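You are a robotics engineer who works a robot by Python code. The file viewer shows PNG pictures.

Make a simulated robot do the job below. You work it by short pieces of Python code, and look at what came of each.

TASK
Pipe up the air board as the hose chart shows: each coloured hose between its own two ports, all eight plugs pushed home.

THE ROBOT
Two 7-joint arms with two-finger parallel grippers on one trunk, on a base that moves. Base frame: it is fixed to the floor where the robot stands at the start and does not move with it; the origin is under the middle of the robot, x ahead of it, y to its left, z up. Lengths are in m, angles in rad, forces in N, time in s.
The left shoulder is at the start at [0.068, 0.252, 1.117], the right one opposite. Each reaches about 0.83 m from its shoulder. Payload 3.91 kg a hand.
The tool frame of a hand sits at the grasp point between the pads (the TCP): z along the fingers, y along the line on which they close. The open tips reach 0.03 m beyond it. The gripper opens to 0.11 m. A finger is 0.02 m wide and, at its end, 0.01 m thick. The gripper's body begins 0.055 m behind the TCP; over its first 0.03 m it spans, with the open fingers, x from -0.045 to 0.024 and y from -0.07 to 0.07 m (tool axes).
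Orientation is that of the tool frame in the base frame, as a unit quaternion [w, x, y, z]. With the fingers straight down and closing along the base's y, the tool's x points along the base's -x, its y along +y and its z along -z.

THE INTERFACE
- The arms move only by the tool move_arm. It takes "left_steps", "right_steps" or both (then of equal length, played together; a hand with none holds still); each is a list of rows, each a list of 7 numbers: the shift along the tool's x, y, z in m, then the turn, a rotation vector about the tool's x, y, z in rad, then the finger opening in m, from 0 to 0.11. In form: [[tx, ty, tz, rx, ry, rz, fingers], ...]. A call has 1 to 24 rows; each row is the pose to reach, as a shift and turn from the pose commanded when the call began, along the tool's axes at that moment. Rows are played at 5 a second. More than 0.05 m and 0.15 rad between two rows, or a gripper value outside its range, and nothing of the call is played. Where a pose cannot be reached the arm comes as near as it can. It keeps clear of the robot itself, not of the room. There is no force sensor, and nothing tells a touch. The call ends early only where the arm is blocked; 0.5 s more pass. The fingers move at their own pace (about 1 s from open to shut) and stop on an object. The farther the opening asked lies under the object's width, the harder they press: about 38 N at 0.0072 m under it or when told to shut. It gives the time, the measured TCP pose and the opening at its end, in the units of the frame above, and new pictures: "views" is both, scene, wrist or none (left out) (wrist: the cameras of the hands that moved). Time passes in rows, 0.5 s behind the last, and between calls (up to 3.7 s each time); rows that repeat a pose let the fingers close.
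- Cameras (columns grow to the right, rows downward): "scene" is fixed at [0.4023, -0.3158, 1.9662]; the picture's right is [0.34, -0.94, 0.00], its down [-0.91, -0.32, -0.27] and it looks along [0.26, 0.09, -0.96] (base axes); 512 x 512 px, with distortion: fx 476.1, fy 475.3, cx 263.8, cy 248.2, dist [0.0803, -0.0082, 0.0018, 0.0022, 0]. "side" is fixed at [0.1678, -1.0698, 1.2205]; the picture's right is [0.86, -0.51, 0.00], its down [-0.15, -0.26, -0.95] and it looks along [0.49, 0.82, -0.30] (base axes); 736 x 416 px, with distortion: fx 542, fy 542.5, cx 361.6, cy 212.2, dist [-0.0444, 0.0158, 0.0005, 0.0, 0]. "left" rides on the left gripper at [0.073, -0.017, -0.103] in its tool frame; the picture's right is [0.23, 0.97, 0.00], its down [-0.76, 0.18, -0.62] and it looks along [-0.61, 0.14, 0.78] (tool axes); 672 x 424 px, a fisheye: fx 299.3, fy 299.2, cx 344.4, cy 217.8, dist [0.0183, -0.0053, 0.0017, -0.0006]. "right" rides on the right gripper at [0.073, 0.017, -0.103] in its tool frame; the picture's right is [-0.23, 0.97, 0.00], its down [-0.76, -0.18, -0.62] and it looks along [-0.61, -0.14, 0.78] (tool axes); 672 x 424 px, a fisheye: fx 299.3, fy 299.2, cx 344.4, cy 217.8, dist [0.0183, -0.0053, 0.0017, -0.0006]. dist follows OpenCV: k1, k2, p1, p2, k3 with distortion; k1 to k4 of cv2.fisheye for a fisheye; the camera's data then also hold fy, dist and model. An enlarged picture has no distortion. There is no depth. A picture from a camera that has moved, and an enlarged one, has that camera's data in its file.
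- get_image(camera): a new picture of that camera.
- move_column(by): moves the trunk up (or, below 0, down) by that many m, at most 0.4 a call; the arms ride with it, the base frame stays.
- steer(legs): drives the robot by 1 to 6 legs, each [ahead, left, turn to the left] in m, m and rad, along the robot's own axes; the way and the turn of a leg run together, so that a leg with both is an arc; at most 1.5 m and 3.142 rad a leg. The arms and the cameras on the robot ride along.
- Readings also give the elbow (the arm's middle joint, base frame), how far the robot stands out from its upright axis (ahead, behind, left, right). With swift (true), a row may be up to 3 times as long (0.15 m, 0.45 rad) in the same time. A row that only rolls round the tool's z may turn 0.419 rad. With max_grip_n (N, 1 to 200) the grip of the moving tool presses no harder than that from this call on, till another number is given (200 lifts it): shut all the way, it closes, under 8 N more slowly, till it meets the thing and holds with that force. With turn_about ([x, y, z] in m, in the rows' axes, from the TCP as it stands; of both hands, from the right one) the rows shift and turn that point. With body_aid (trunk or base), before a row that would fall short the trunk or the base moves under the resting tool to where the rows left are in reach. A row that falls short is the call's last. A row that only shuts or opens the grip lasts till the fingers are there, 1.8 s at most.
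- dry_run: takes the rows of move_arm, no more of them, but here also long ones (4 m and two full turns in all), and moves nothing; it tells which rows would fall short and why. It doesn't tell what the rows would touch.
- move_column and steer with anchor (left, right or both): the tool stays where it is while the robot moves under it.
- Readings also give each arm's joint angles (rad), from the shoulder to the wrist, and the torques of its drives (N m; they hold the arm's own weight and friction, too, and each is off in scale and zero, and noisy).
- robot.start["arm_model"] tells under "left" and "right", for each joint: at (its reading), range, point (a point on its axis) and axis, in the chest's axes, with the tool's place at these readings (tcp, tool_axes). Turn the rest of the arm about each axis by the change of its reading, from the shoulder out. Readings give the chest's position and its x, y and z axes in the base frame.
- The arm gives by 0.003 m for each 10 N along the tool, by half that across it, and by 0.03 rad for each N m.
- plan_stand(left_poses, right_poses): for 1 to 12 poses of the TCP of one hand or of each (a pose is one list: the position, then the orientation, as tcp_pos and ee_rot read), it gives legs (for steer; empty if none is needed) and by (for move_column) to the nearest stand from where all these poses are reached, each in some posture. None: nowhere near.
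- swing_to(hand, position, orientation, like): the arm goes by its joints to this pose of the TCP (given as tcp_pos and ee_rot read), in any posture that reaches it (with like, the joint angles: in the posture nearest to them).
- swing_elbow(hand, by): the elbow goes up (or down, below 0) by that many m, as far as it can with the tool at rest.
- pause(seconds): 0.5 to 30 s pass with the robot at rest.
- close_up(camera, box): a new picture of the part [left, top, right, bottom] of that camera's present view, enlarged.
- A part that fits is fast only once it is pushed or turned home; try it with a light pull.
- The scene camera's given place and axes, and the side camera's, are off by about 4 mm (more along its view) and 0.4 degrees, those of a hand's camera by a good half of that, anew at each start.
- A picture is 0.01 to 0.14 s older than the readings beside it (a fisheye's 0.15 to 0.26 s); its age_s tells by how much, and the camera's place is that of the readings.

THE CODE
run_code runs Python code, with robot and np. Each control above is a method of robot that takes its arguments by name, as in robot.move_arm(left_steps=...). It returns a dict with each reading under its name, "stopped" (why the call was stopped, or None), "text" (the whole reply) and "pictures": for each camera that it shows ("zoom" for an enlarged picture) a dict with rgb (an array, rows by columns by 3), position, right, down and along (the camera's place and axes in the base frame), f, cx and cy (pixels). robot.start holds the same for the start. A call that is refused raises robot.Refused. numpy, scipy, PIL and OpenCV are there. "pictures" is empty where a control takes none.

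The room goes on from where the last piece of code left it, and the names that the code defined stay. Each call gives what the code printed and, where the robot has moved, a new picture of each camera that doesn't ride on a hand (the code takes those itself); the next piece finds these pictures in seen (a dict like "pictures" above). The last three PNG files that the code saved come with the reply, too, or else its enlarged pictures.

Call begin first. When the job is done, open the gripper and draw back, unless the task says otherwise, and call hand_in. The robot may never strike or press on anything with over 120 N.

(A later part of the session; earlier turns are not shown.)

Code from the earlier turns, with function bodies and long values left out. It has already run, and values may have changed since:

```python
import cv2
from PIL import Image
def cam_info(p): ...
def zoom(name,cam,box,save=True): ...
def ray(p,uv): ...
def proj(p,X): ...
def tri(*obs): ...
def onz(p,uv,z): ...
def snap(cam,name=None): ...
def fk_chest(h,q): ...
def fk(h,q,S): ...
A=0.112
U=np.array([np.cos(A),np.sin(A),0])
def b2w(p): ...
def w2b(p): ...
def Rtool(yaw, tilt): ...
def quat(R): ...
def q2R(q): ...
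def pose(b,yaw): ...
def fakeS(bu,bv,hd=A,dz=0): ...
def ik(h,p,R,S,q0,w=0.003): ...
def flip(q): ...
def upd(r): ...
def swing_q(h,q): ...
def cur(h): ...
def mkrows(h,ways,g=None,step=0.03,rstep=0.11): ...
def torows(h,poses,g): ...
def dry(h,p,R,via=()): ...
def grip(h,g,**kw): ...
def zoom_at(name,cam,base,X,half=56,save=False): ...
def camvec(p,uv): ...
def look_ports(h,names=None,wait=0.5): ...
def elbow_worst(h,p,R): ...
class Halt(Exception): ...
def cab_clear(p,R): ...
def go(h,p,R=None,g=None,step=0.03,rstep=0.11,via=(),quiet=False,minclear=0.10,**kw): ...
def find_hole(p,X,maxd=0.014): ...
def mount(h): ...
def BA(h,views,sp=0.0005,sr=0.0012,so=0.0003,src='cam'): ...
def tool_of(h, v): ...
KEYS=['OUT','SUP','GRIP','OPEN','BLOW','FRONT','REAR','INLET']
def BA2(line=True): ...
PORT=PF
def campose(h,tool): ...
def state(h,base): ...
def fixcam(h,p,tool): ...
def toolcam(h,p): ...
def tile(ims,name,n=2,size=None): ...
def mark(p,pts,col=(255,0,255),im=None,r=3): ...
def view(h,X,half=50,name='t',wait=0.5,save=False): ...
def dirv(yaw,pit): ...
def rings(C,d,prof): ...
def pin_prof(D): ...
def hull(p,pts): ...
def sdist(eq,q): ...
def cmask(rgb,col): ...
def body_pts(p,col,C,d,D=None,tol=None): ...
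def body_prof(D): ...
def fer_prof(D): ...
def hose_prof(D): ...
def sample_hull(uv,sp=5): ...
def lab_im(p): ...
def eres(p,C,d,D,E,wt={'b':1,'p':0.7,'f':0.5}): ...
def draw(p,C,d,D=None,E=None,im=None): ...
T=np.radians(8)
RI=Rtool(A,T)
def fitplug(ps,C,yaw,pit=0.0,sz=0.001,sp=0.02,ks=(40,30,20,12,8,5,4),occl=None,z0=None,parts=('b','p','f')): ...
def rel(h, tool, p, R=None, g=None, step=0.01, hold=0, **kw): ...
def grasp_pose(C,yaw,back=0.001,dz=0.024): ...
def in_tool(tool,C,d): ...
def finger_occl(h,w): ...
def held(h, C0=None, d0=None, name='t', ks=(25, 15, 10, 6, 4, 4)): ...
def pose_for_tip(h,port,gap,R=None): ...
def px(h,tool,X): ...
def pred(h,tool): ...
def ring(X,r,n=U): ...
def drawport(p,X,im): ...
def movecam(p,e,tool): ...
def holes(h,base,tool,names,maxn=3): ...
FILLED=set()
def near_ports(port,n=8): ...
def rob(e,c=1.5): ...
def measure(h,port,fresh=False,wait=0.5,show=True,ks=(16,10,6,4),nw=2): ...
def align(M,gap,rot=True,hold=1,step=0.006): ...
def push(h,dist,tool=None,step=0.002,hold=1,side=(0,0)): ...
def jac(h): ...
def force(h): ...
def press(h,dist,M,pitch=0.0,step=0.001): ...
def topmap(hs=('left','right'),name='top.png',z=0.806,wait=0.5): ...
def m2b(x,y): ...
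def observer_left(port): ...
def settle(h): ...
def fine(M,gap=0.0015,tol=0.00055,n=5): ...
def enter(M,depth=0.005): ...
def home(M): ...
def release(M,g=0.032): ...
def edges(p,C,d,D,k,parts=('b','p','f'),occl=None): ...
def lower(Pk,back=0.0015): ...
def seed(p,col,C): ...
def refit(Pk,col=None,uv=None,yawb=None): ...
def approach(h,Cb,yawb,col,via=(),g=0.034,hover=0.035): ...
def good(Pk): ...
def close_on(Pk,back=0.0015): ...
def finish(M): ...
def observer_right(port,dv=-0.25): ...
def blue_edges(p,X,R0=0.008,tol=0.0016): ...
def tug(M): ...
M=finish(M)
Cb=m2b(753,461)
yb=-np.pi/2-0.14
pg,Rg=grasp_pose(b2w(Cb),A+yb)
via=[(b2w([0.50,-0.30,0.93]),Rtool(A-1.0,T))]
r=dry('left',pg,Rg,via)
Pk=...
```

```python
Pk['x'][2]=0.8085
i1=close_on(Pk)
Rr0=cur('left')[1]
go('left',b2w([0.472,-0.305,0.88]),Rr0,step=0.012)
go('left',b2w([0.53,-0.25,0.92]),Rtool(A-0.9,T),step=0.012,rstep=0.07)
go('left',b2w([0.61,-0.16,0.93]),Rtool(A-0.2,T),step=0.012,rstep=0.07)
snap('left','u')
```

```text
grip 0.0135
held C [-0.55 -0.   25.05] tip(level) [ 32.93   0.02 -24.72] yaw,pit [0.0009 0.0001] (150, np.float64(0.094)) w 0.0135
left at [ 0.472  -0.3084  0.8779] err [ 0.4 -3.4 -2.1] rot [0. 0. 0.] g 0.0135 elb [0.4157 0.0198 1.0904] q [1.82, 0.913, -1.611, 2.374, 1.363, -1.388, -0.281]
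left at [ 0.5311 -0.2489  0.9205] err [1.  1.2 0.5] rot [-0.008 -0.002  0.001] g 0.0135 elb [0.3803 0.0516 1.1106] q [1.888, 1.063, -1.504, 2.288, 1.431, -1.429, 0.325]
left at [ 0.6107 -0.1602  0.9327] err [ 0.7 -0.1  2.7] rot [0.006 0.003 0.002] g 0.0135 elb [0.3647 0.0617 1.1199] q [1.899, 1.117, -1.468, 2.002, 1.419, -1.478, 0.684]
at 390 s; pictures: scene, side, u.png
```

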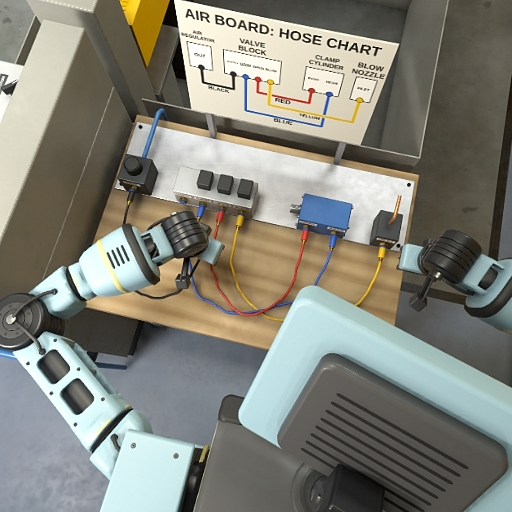

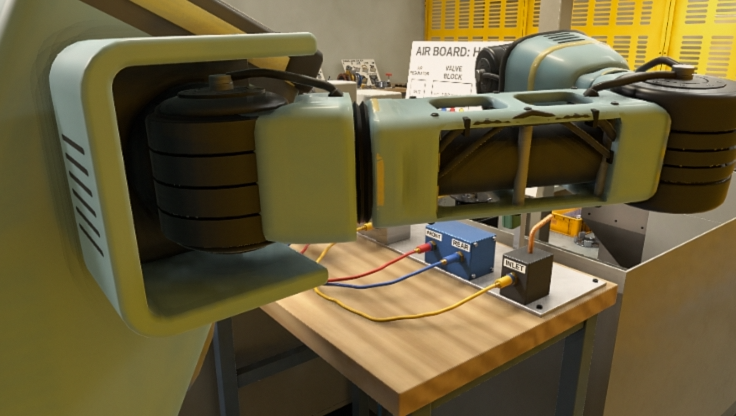

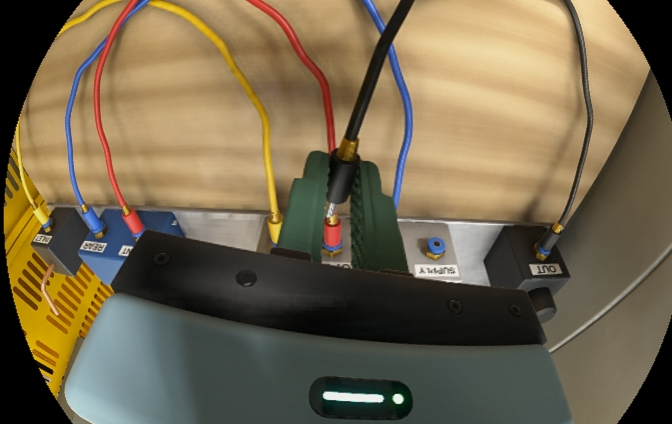

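```python
pS,RS=pose_for_tip('left','SUP',0.014)
go('left',pS,RS,via=[(b2w([0.67,-0.072,0.915]),RI)],step=0.012,rstep=0.07)
go('right',b2w([0.71,-0.36,0.945]),Rtool(A+0.55,np.radians(34)),g=0.0,via=[(b2w([0.68,-0.45,0.99]),Rtool(A+0.4,np.radians(25)))])
settle('left')
M=measure('left','SUP',fresh=True)
```

```text
left at [ 0.6853 -0.0673  0.8738] err [-1.8 -0.6 -2. ] rot [ 0.001 -0.005 -0.004] g 0.0135 elb [0.3777 0.0521 1.0994] q [1.833, 1.073, -1.508, 1.578, 1.4, -1.328, 0.515]
right at [ 0.7087 -0.3593  0.9457] err [-1.4  0.6  0.7] rot [-0.002  0.     0.   ] g 0.0 elb [ 0.5315 -0.7108  1.1163] q [1.955, 0.033, -1.583, 1.398, -2.108, 1.155, -2.217]
SUP tip-port mm [-17.52  -1.13  -1.49] dir v,z [-0.0069 -0.0002] | pose corr [-0.6  1.1  0.1] [ 0.7 -0.2  0.3] held corr [-0.  -0.1  0.2 -3.9 -5.4] [] ['SUP'] 38 31 {'b': 14, 'p': 45, 'f': 13}
at 397 s; pictures: scene, side, m.png
```

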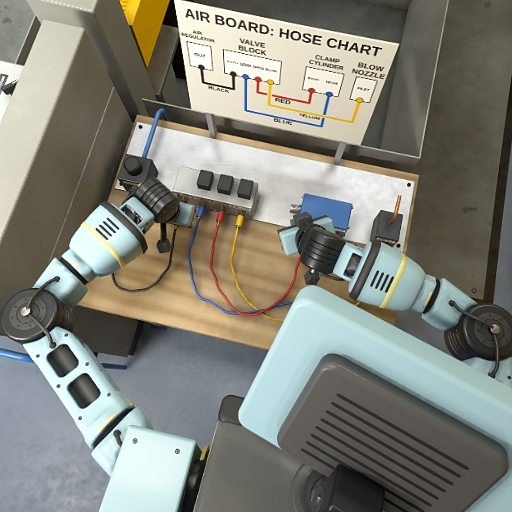

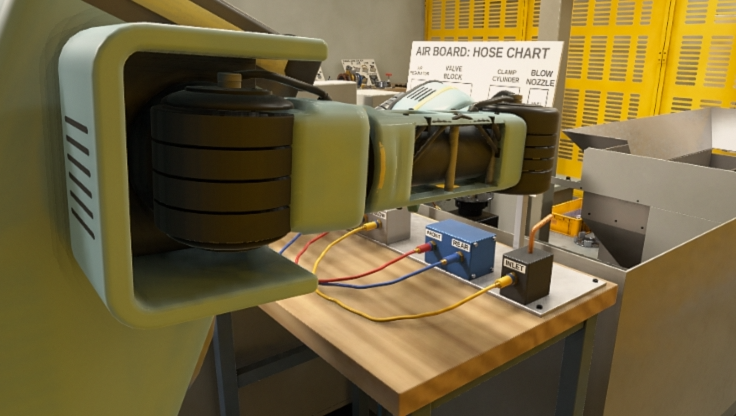

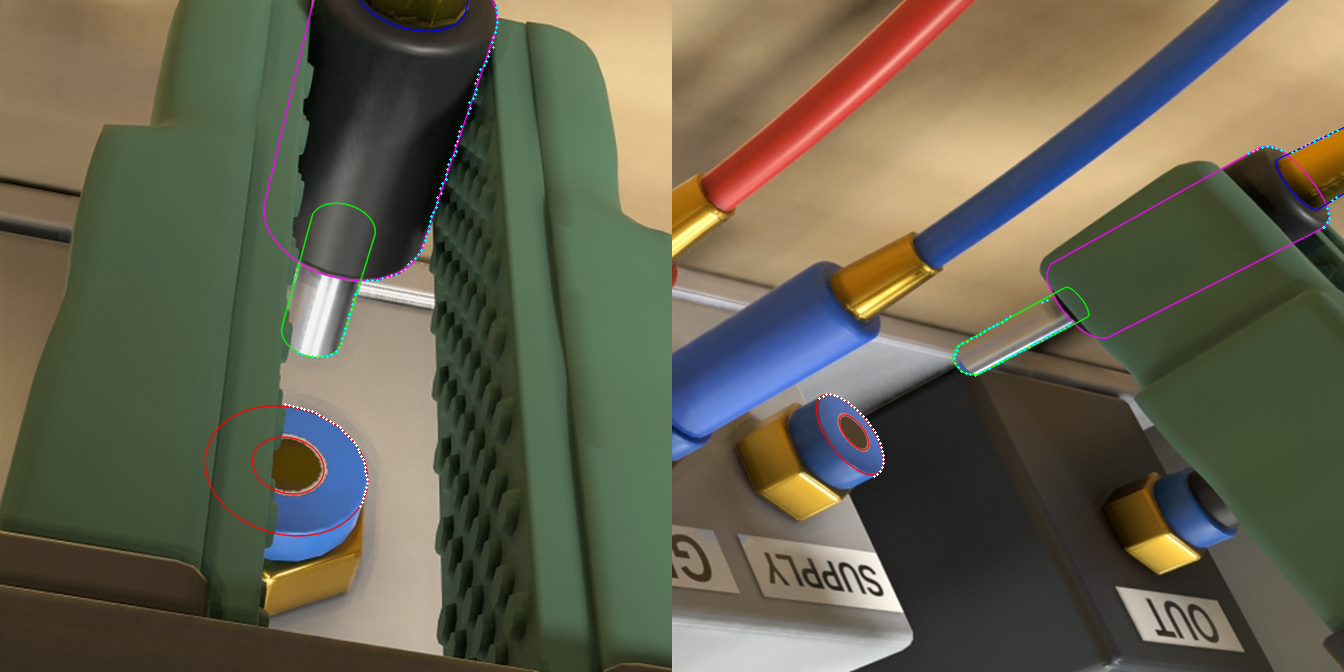

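```python
M=fine(M)
if np.hypot(*M['off'][1:])<0.0007: M=enter(M)
```

```text
SUP tip-port mm [-1.93  0.25 -0.34] dir v,z [0.0016 0.0022] | pose corr [-1.  -0.4  0.4] [ 0.8 -0.3  0.2] held corr [-0.4 -0.   0.4 -0.1  4.1] [] [] 24 17 {'b': 17, 'p': 43, 'f': 34}
F [ 2.3  2.3 -0.1]
SUP tip-port mm [ 4.54 -0.08 -0.29] dir v,z [-0.0045  0.0012] | pose corr [-0.8 -0.3 -0.6] [-0.2  0.1  0.1] held corr [-0.3  0.   0.2 -0.8  4.5] [] [] 21 7 {'b': 15, 'p': 24, 'f': 32}
at 401 s; pictures: scene, side, m.png
```

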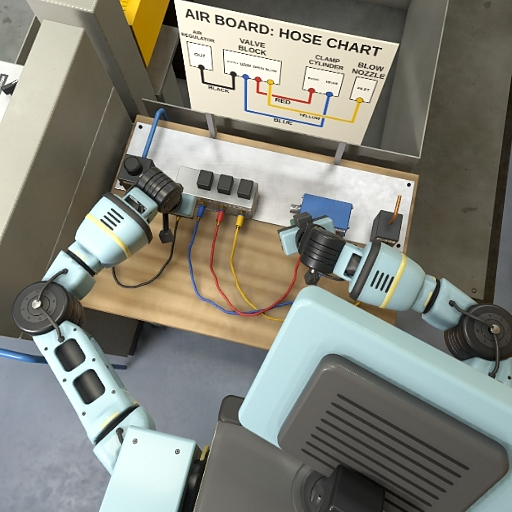

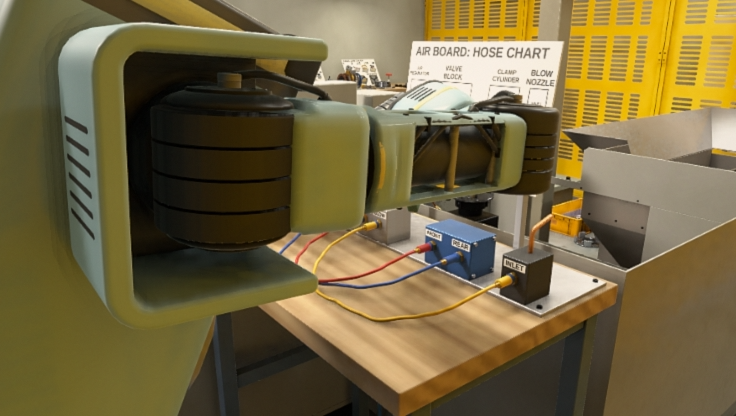

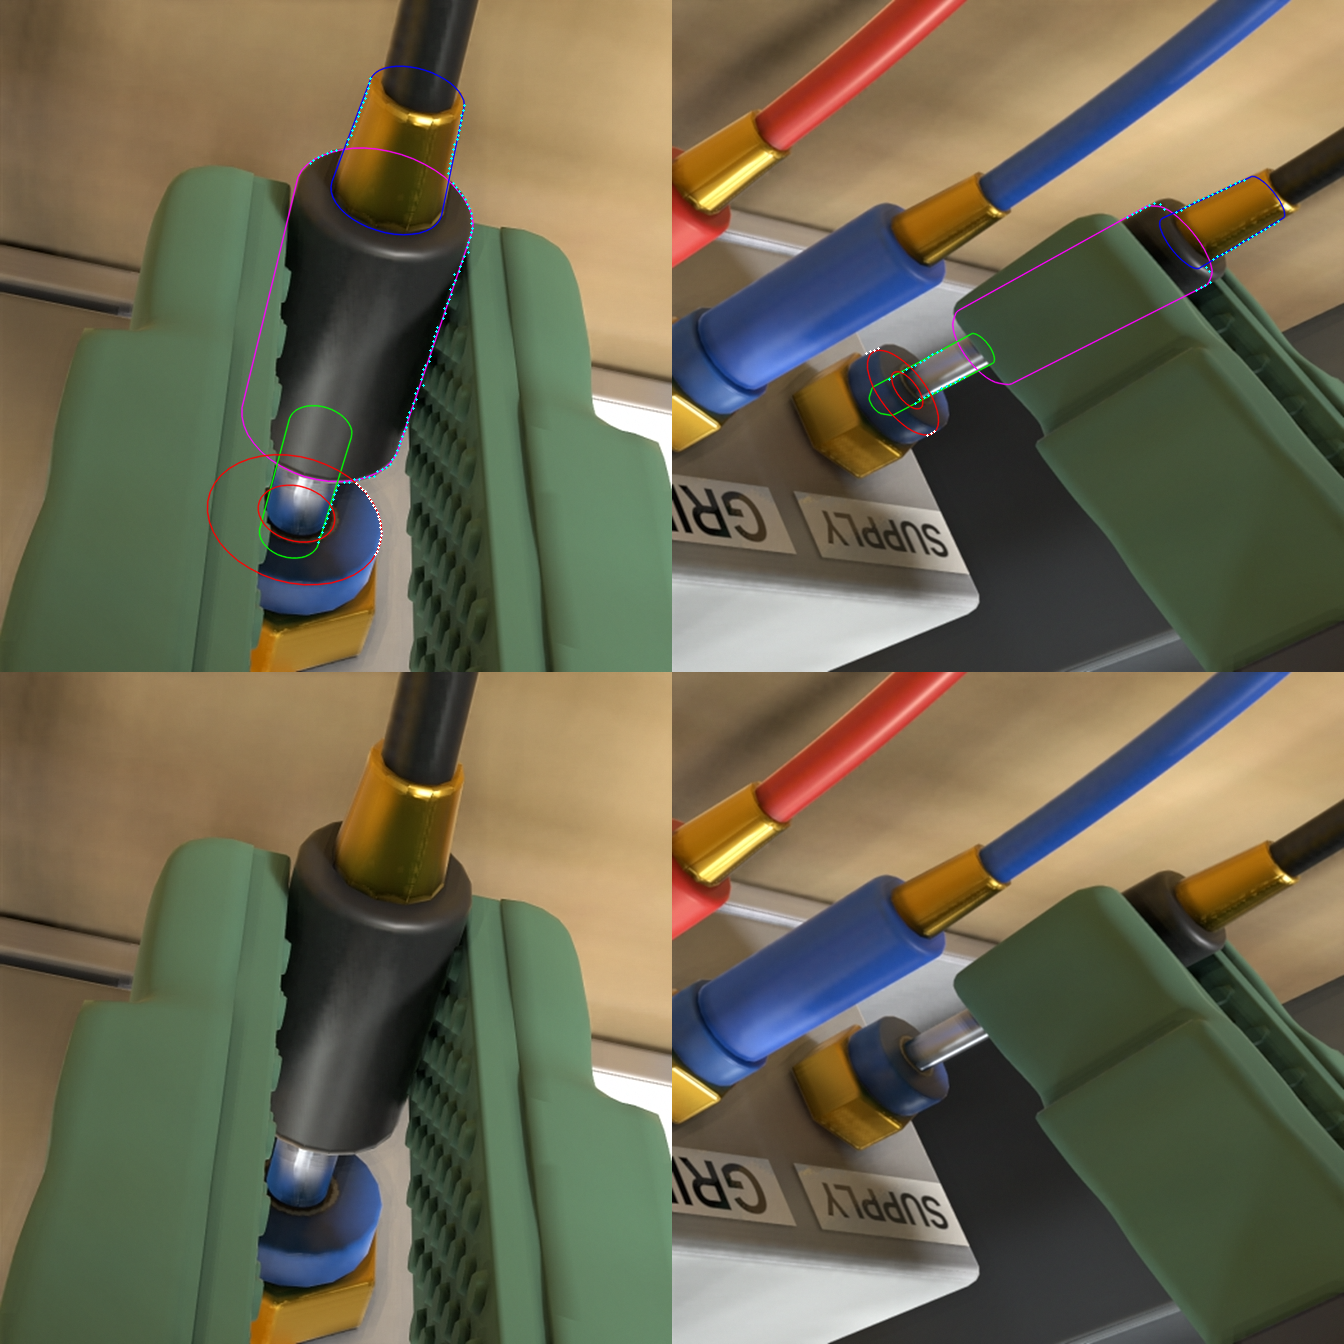

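```python
h='left'
press(h,0.013,M,0.006,step=0.0015);print('F',force(h))
press(h,0.0035,M,0.008);F=force(h);print('F',F)
for i in range(4):
    if F[0]>18: break
    press(h,0.0018,M,0.003);F=force(h);print('F',F)
M=measure(h,'SUP',nw=1);tile(M['ims']+M['raw'],'m.png')
```

```text
F [13.9  2.9 -1.8]
F [12.9  2.6 -1.9]
F [20.2  3.6 -3.1]
SUP tip-port mm [16.77 -0.32 -0.53] dir v,z [0.0009 0.0041] | pose corr [ 0.1 -0.  -0.4] [-0.1  0.   0.4] held corr [-0.1  0.1  0.1  2.2 13.6] [] [] 0 0 {'b': 17, 'f': 29}
at 405 s; pictures: scene, side, m.png
```

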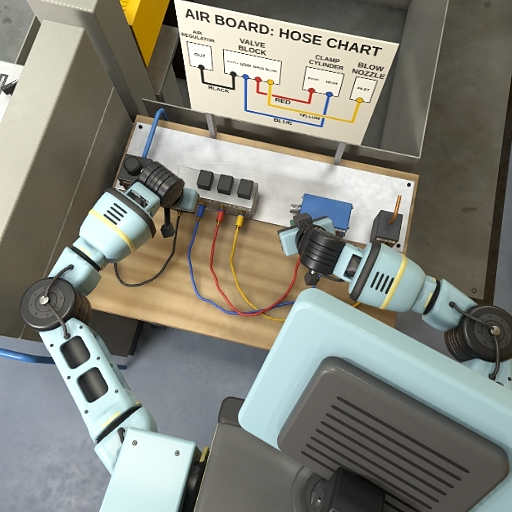

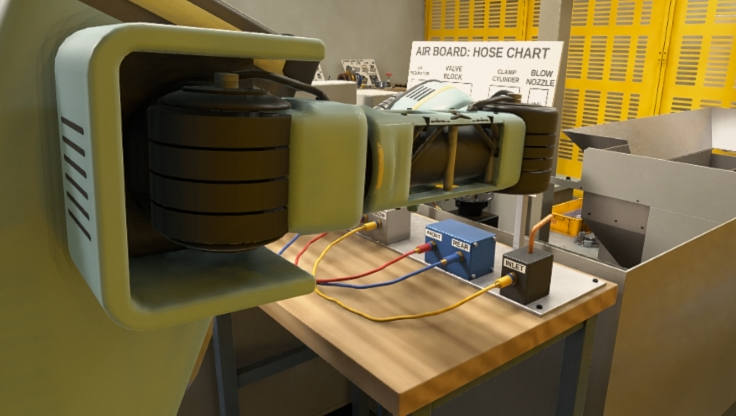

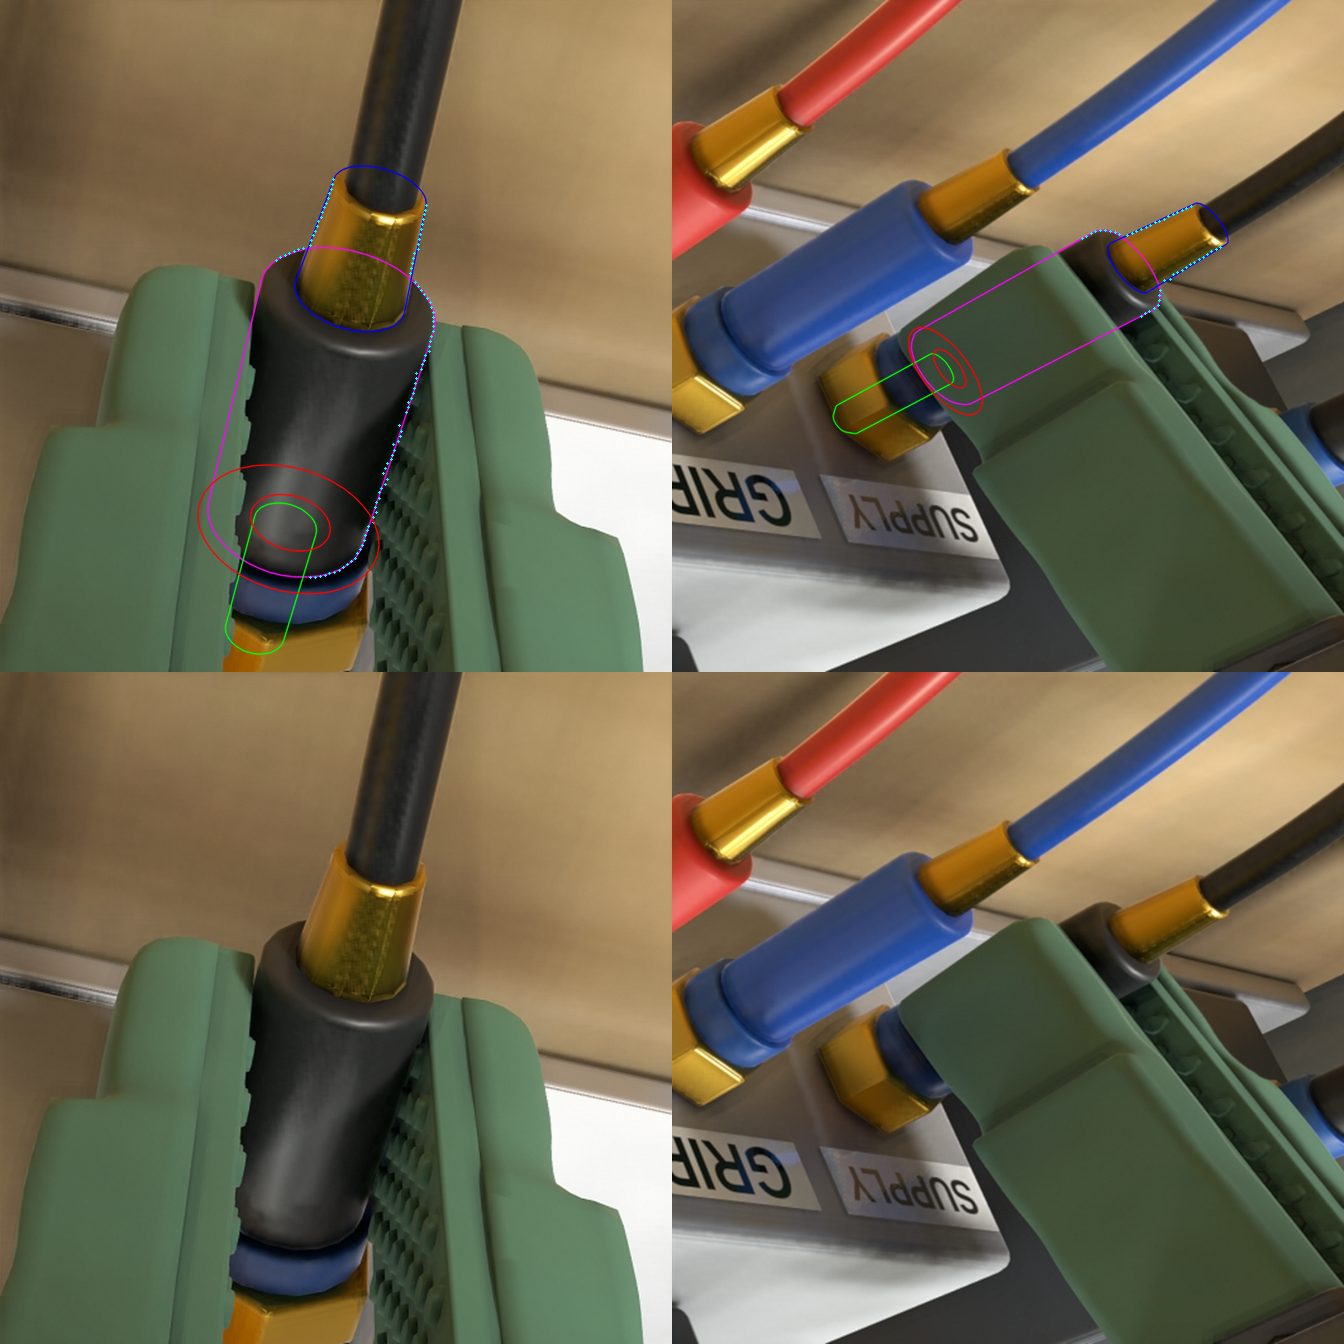

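```python
M=tug(M)
if M['off'][0]>0.015: release(M)
```

```text
F [-4.5  1.4  0.8]
F [-10.1   1.8   1.6]
SUP tip-port mm [16.61  0.14  0.25] dir v,z [0.0037 0.0203] | pose corr [-0.7  0.2  0. ] [ 0.1 -0.  -0.2] held corr [-0.4  0.   0.4  2.2 11. ] [] [] 0 2 {'b': 14, 'f': 29}
F [ 7.7  3.5 -2.8]
F [ 6.1  3.  -2.7]
grip 0.0314
left at [ 0.7124 -0.0639  0.9245] err [-2.6  0.6  0.6] rot [0.002 0.    0.002] g 0.0314 elb [0.3952 0.0406 1.1164] q [1.883, 1.005, -1.438, 1.461, 1.426, -1.436, 0.454]
at 412 s; pictures: scene, side, m.png
```

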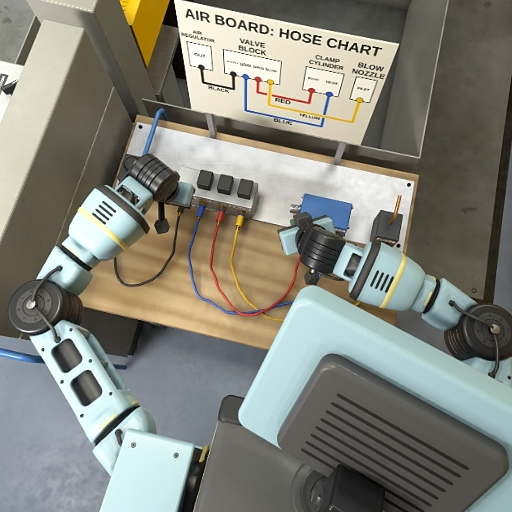

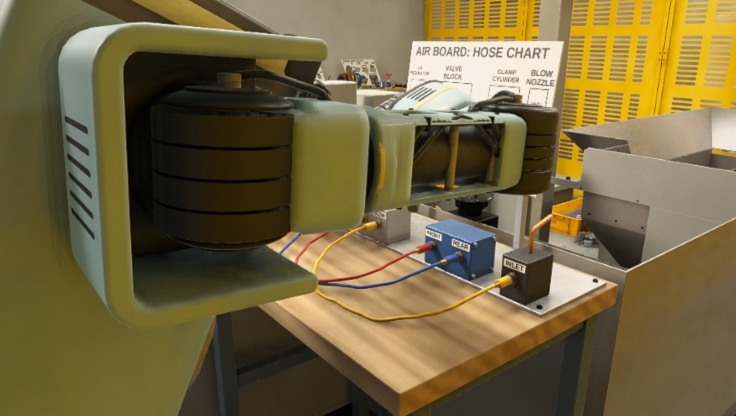

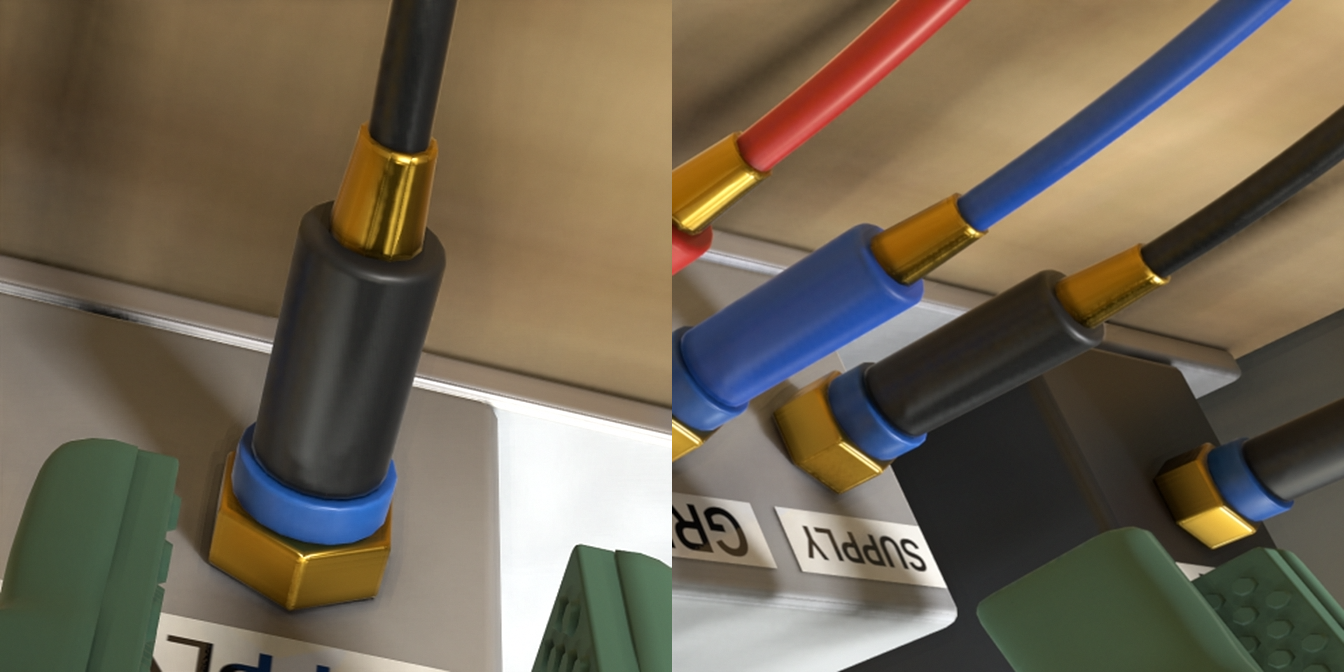

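```python
go('right',b2w([0.66,-0.60,1.02]),RI,g=0.07,via=[(b2w([0.69,-0.42,1.0]),Rtool(A+0.4,np.radians(25)))])
INSP={}
def inspect(h,names):
    upd(robot.pause(seconds=0.5));base=snap(h);tool=state(h,base);base=fixcam(h,base,tool)
    for k in names:
        p=zoom_at('t',h,base,PORT[k]-U*0.008,half=36)
        if p is None: print('not seen',k);continue
        im=p['rgb'].copy();cv2.putText(im,k,(15,50),0,1.6,(255,255,255),3);INSP[k]=im
RL=Rtool(A+np.pi/2,np.radians(2))
go('left',b2w([0.717,-0.03,1.0]),RL,g=0.07,via=[(b2w([0.70,-0.07,0.99]),RI)]);inspect('left',['SUP','OUT'])
go('left',b2w([0.717,-0.19,1.0]),RL);inspect('left',['BLOW','OPEN','GRIP'])
go('left',b2w([0.64,-0.15,1.04]),RI)
go('right',b2w([0.717,-0.41,1.0]),Rtool(A-np.pi/2,np.radians(4)));inspect('right',['FRONT','REAR'])
go('right',b2w([0.717,-0.53,1.02]),Rtool(A-np.pi/2,np.radians(4)));inspect('right',['INLET'])
tile([INSP[k] for k in KEYS if k in INSP],'m.png',4,448)
```

```text
right at [ 0.6582 -0.6003  1.0149] err [-1.7 -0.5 -5.1] rot [ 0.002 -0.003  0.   ] g 0.0696 elb [ 0.4985 -0.8748  1.158 ] q [2.075, 0.541, -1.44, 1.744, -1.639, 1.662, -1.946]
left at [ 0.7165 -0.0321  1.0004] err [-0.3 -2.1  0.4] rot [-0.001  0.001  0.006] g 0.0693 elb [0.4156 0.0226 1.1508] q [2.065, 0.927, -1.452, 1.236, 1.506, -1.721, 1.874]
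left at [ 0.7183 -0.1916  0.9989] err [ 1.5 -1.4 -1.1] rot [0.002 0.004 0.001] g 0.0693 elb [ 0.4641 -0.0304  1.1459] q [2.065, 0.717, -1.442, 1.415, 1.541, -1.742, 2.265]
left at [ 0.641  -0.1458  1.0419] err [0.5 4.3 1.9] rot [-0.003 -0.007 -0.008] g 0.0693 elb [0.3846 0.0497 1.1545] q [2.114, 1.049, -1.382, 1.841, 1.573, -1.698, 0.778]
right at [ 0.7184 -0.4093  1.0025] err [1.3 0.9 2.5] rot [ 0.003  0.003 -0.003] g 0.0696 elb [ 0.5153 -0.6273  1.1566] q [2.107, -0.222, -1.473, 0.712, -1.628, 1.73, -0.634]
right at [ 0.7158 -0.5298  1.0201] err [-1.2  0.   0.1] rot [-0.005  0.002 -0.003] g 0.0696 elb [ 0.5287 -0.7589  1.1609] q [2.11, 0.175, -1.449, 1.171, -1.595, 1.785, -0.572]
at 430 s; pictures: scene, side, m.png
```

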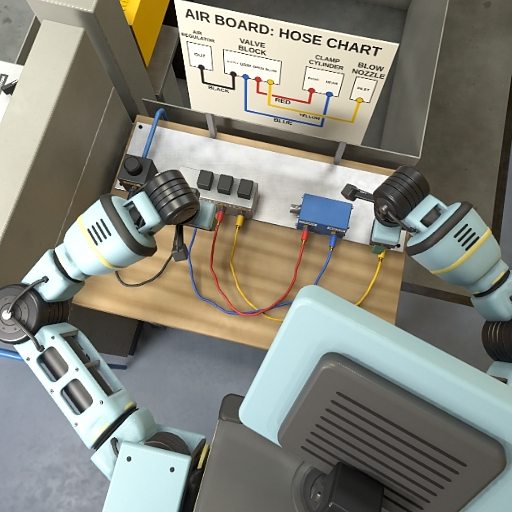

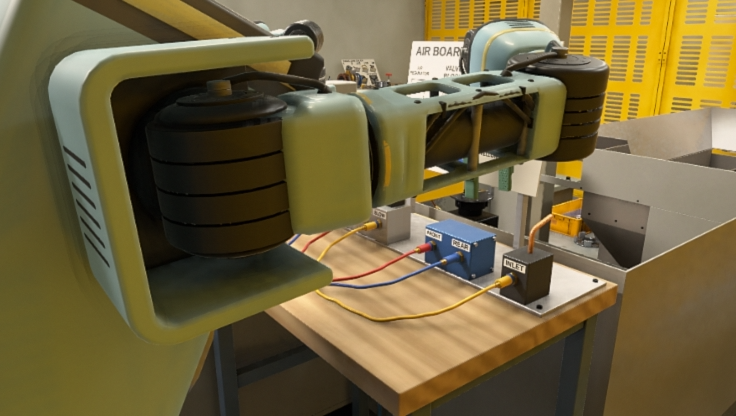

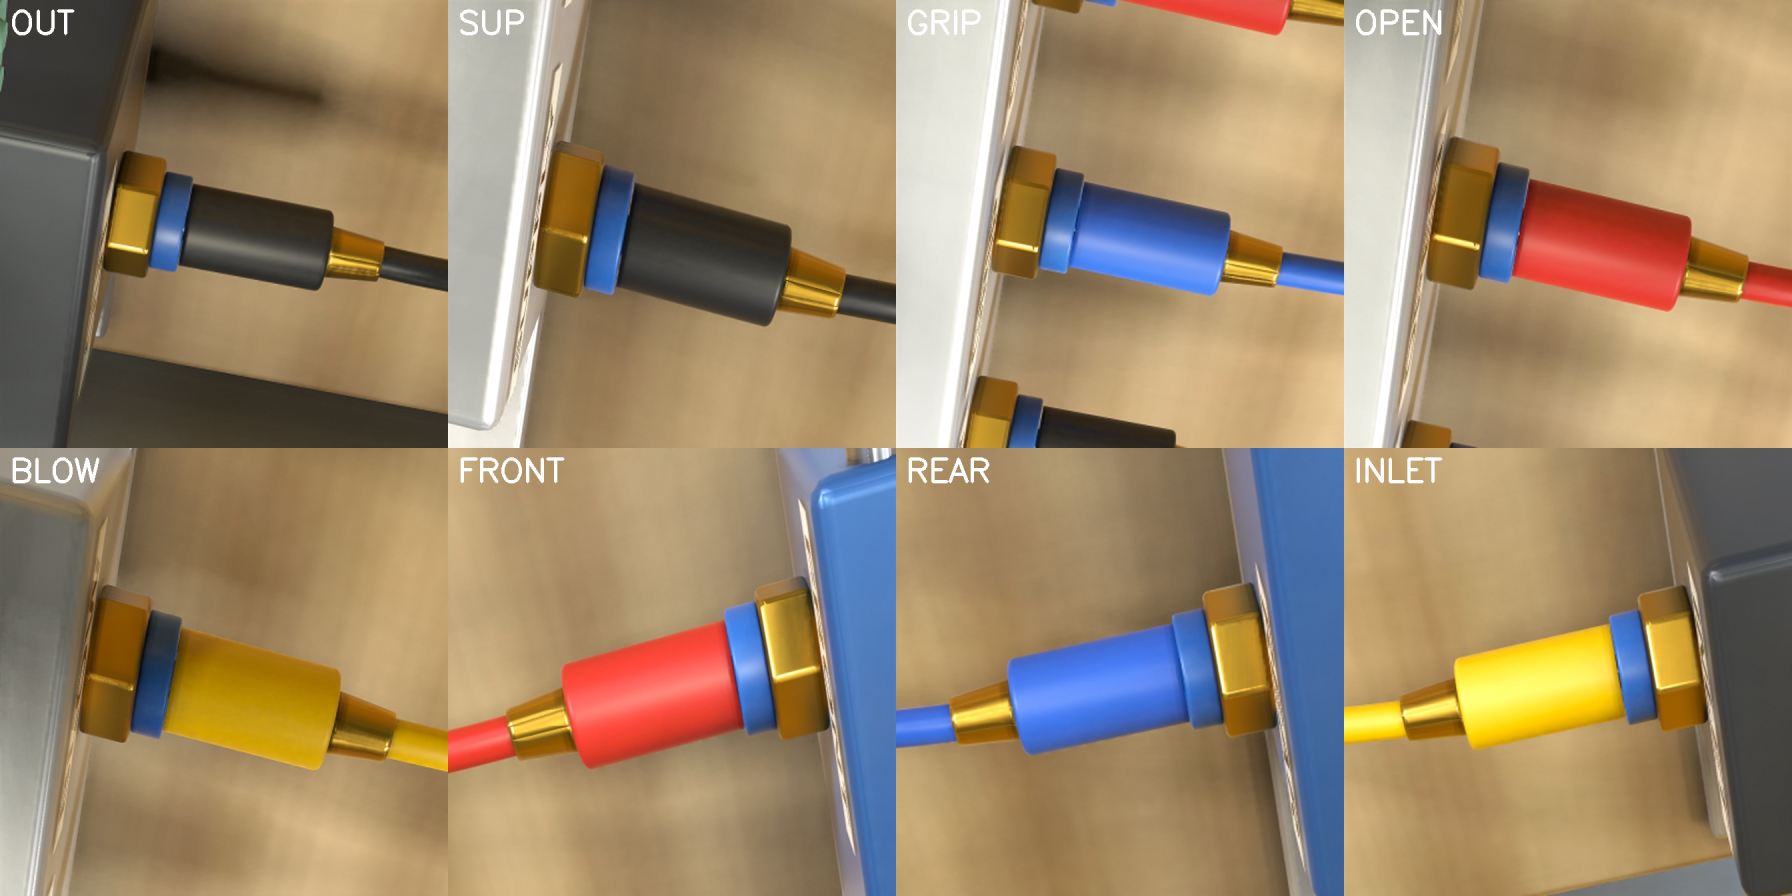

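```python
go('right',b2w([0.60,-0.62,1.08]),RI,g=0.11)
go('left',b2w([0.60,-0.22,1.08]),RI,g=0.11)
r=upd(robot.steer(legs=[[-0.17,0.03,0]]));print(r['stopped'],r['left_grip_width'],r['right_grip_width'])
upd(robot.pause(seconds=2))
zoom('f1','scene',[70,0,430,360]);zoom('f2','scene',[0,230,200,430]);zoom('f3','side',[270,150,590,340])
```

```text
right at [ 0.6009 -0.6213  1.0799] err [ 1.1 -1.1 -0.1] rot [ 0.004 -0.     0.005] g 0.1098 elb [ 0.4791 -0.9016  1.1858] q [2.183, 0.639, -1.347, 1.932, -1.484, 1.777, -1.838]
left at [ 0.5999 -0.2205  1.0816] err [-0.  -0.5  1.6] rot [0.004 0.002 0.005] g 0.1095 elb [0.4127 0.0248 1.1768] q [2.173, 0.932, -1.328, 1.986, 1.667, -1.798, 1.065]
None 0.1095 0.1098
at 439 s; pictures: scene, side, f1.png, f2.png, f3.png
```

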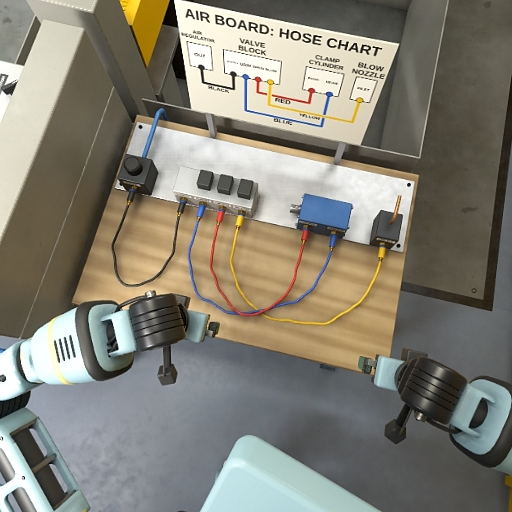

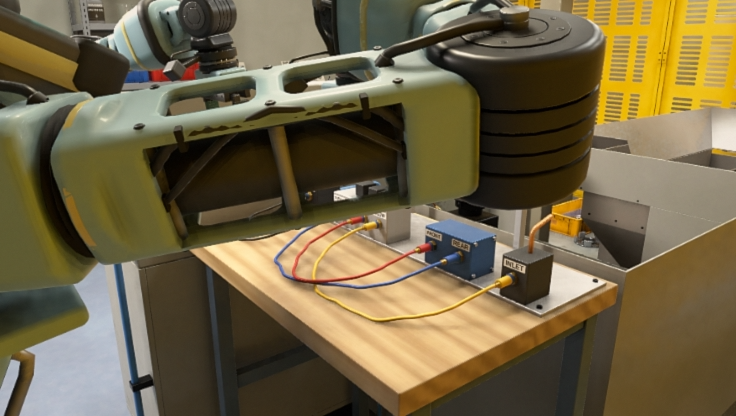

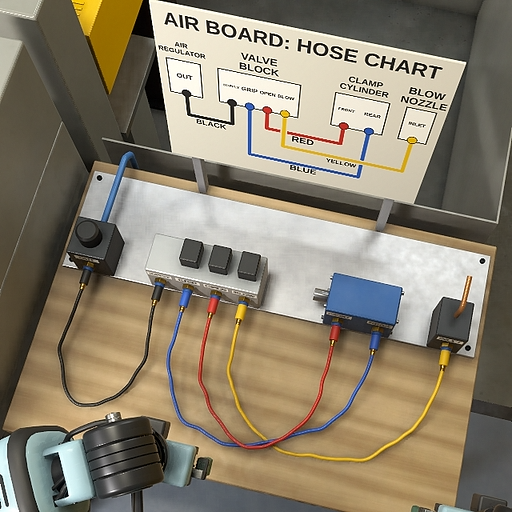

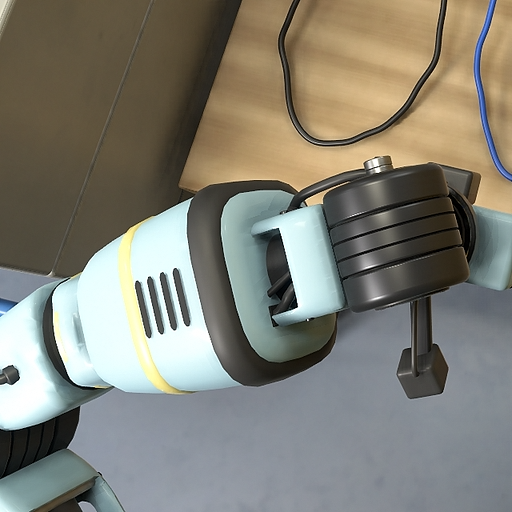

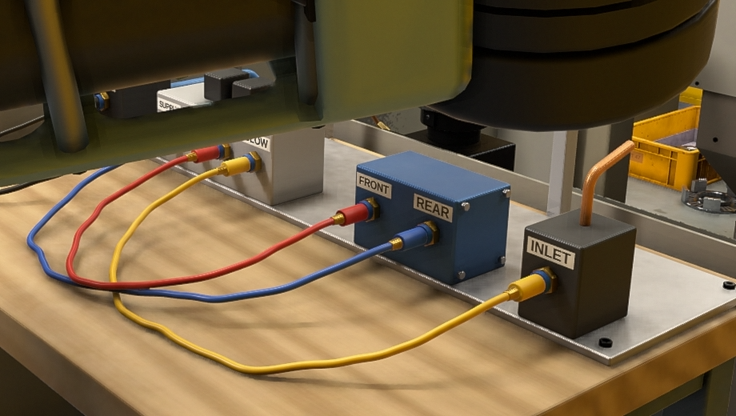

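Request:
hand_in()

```text
Handed in.
```

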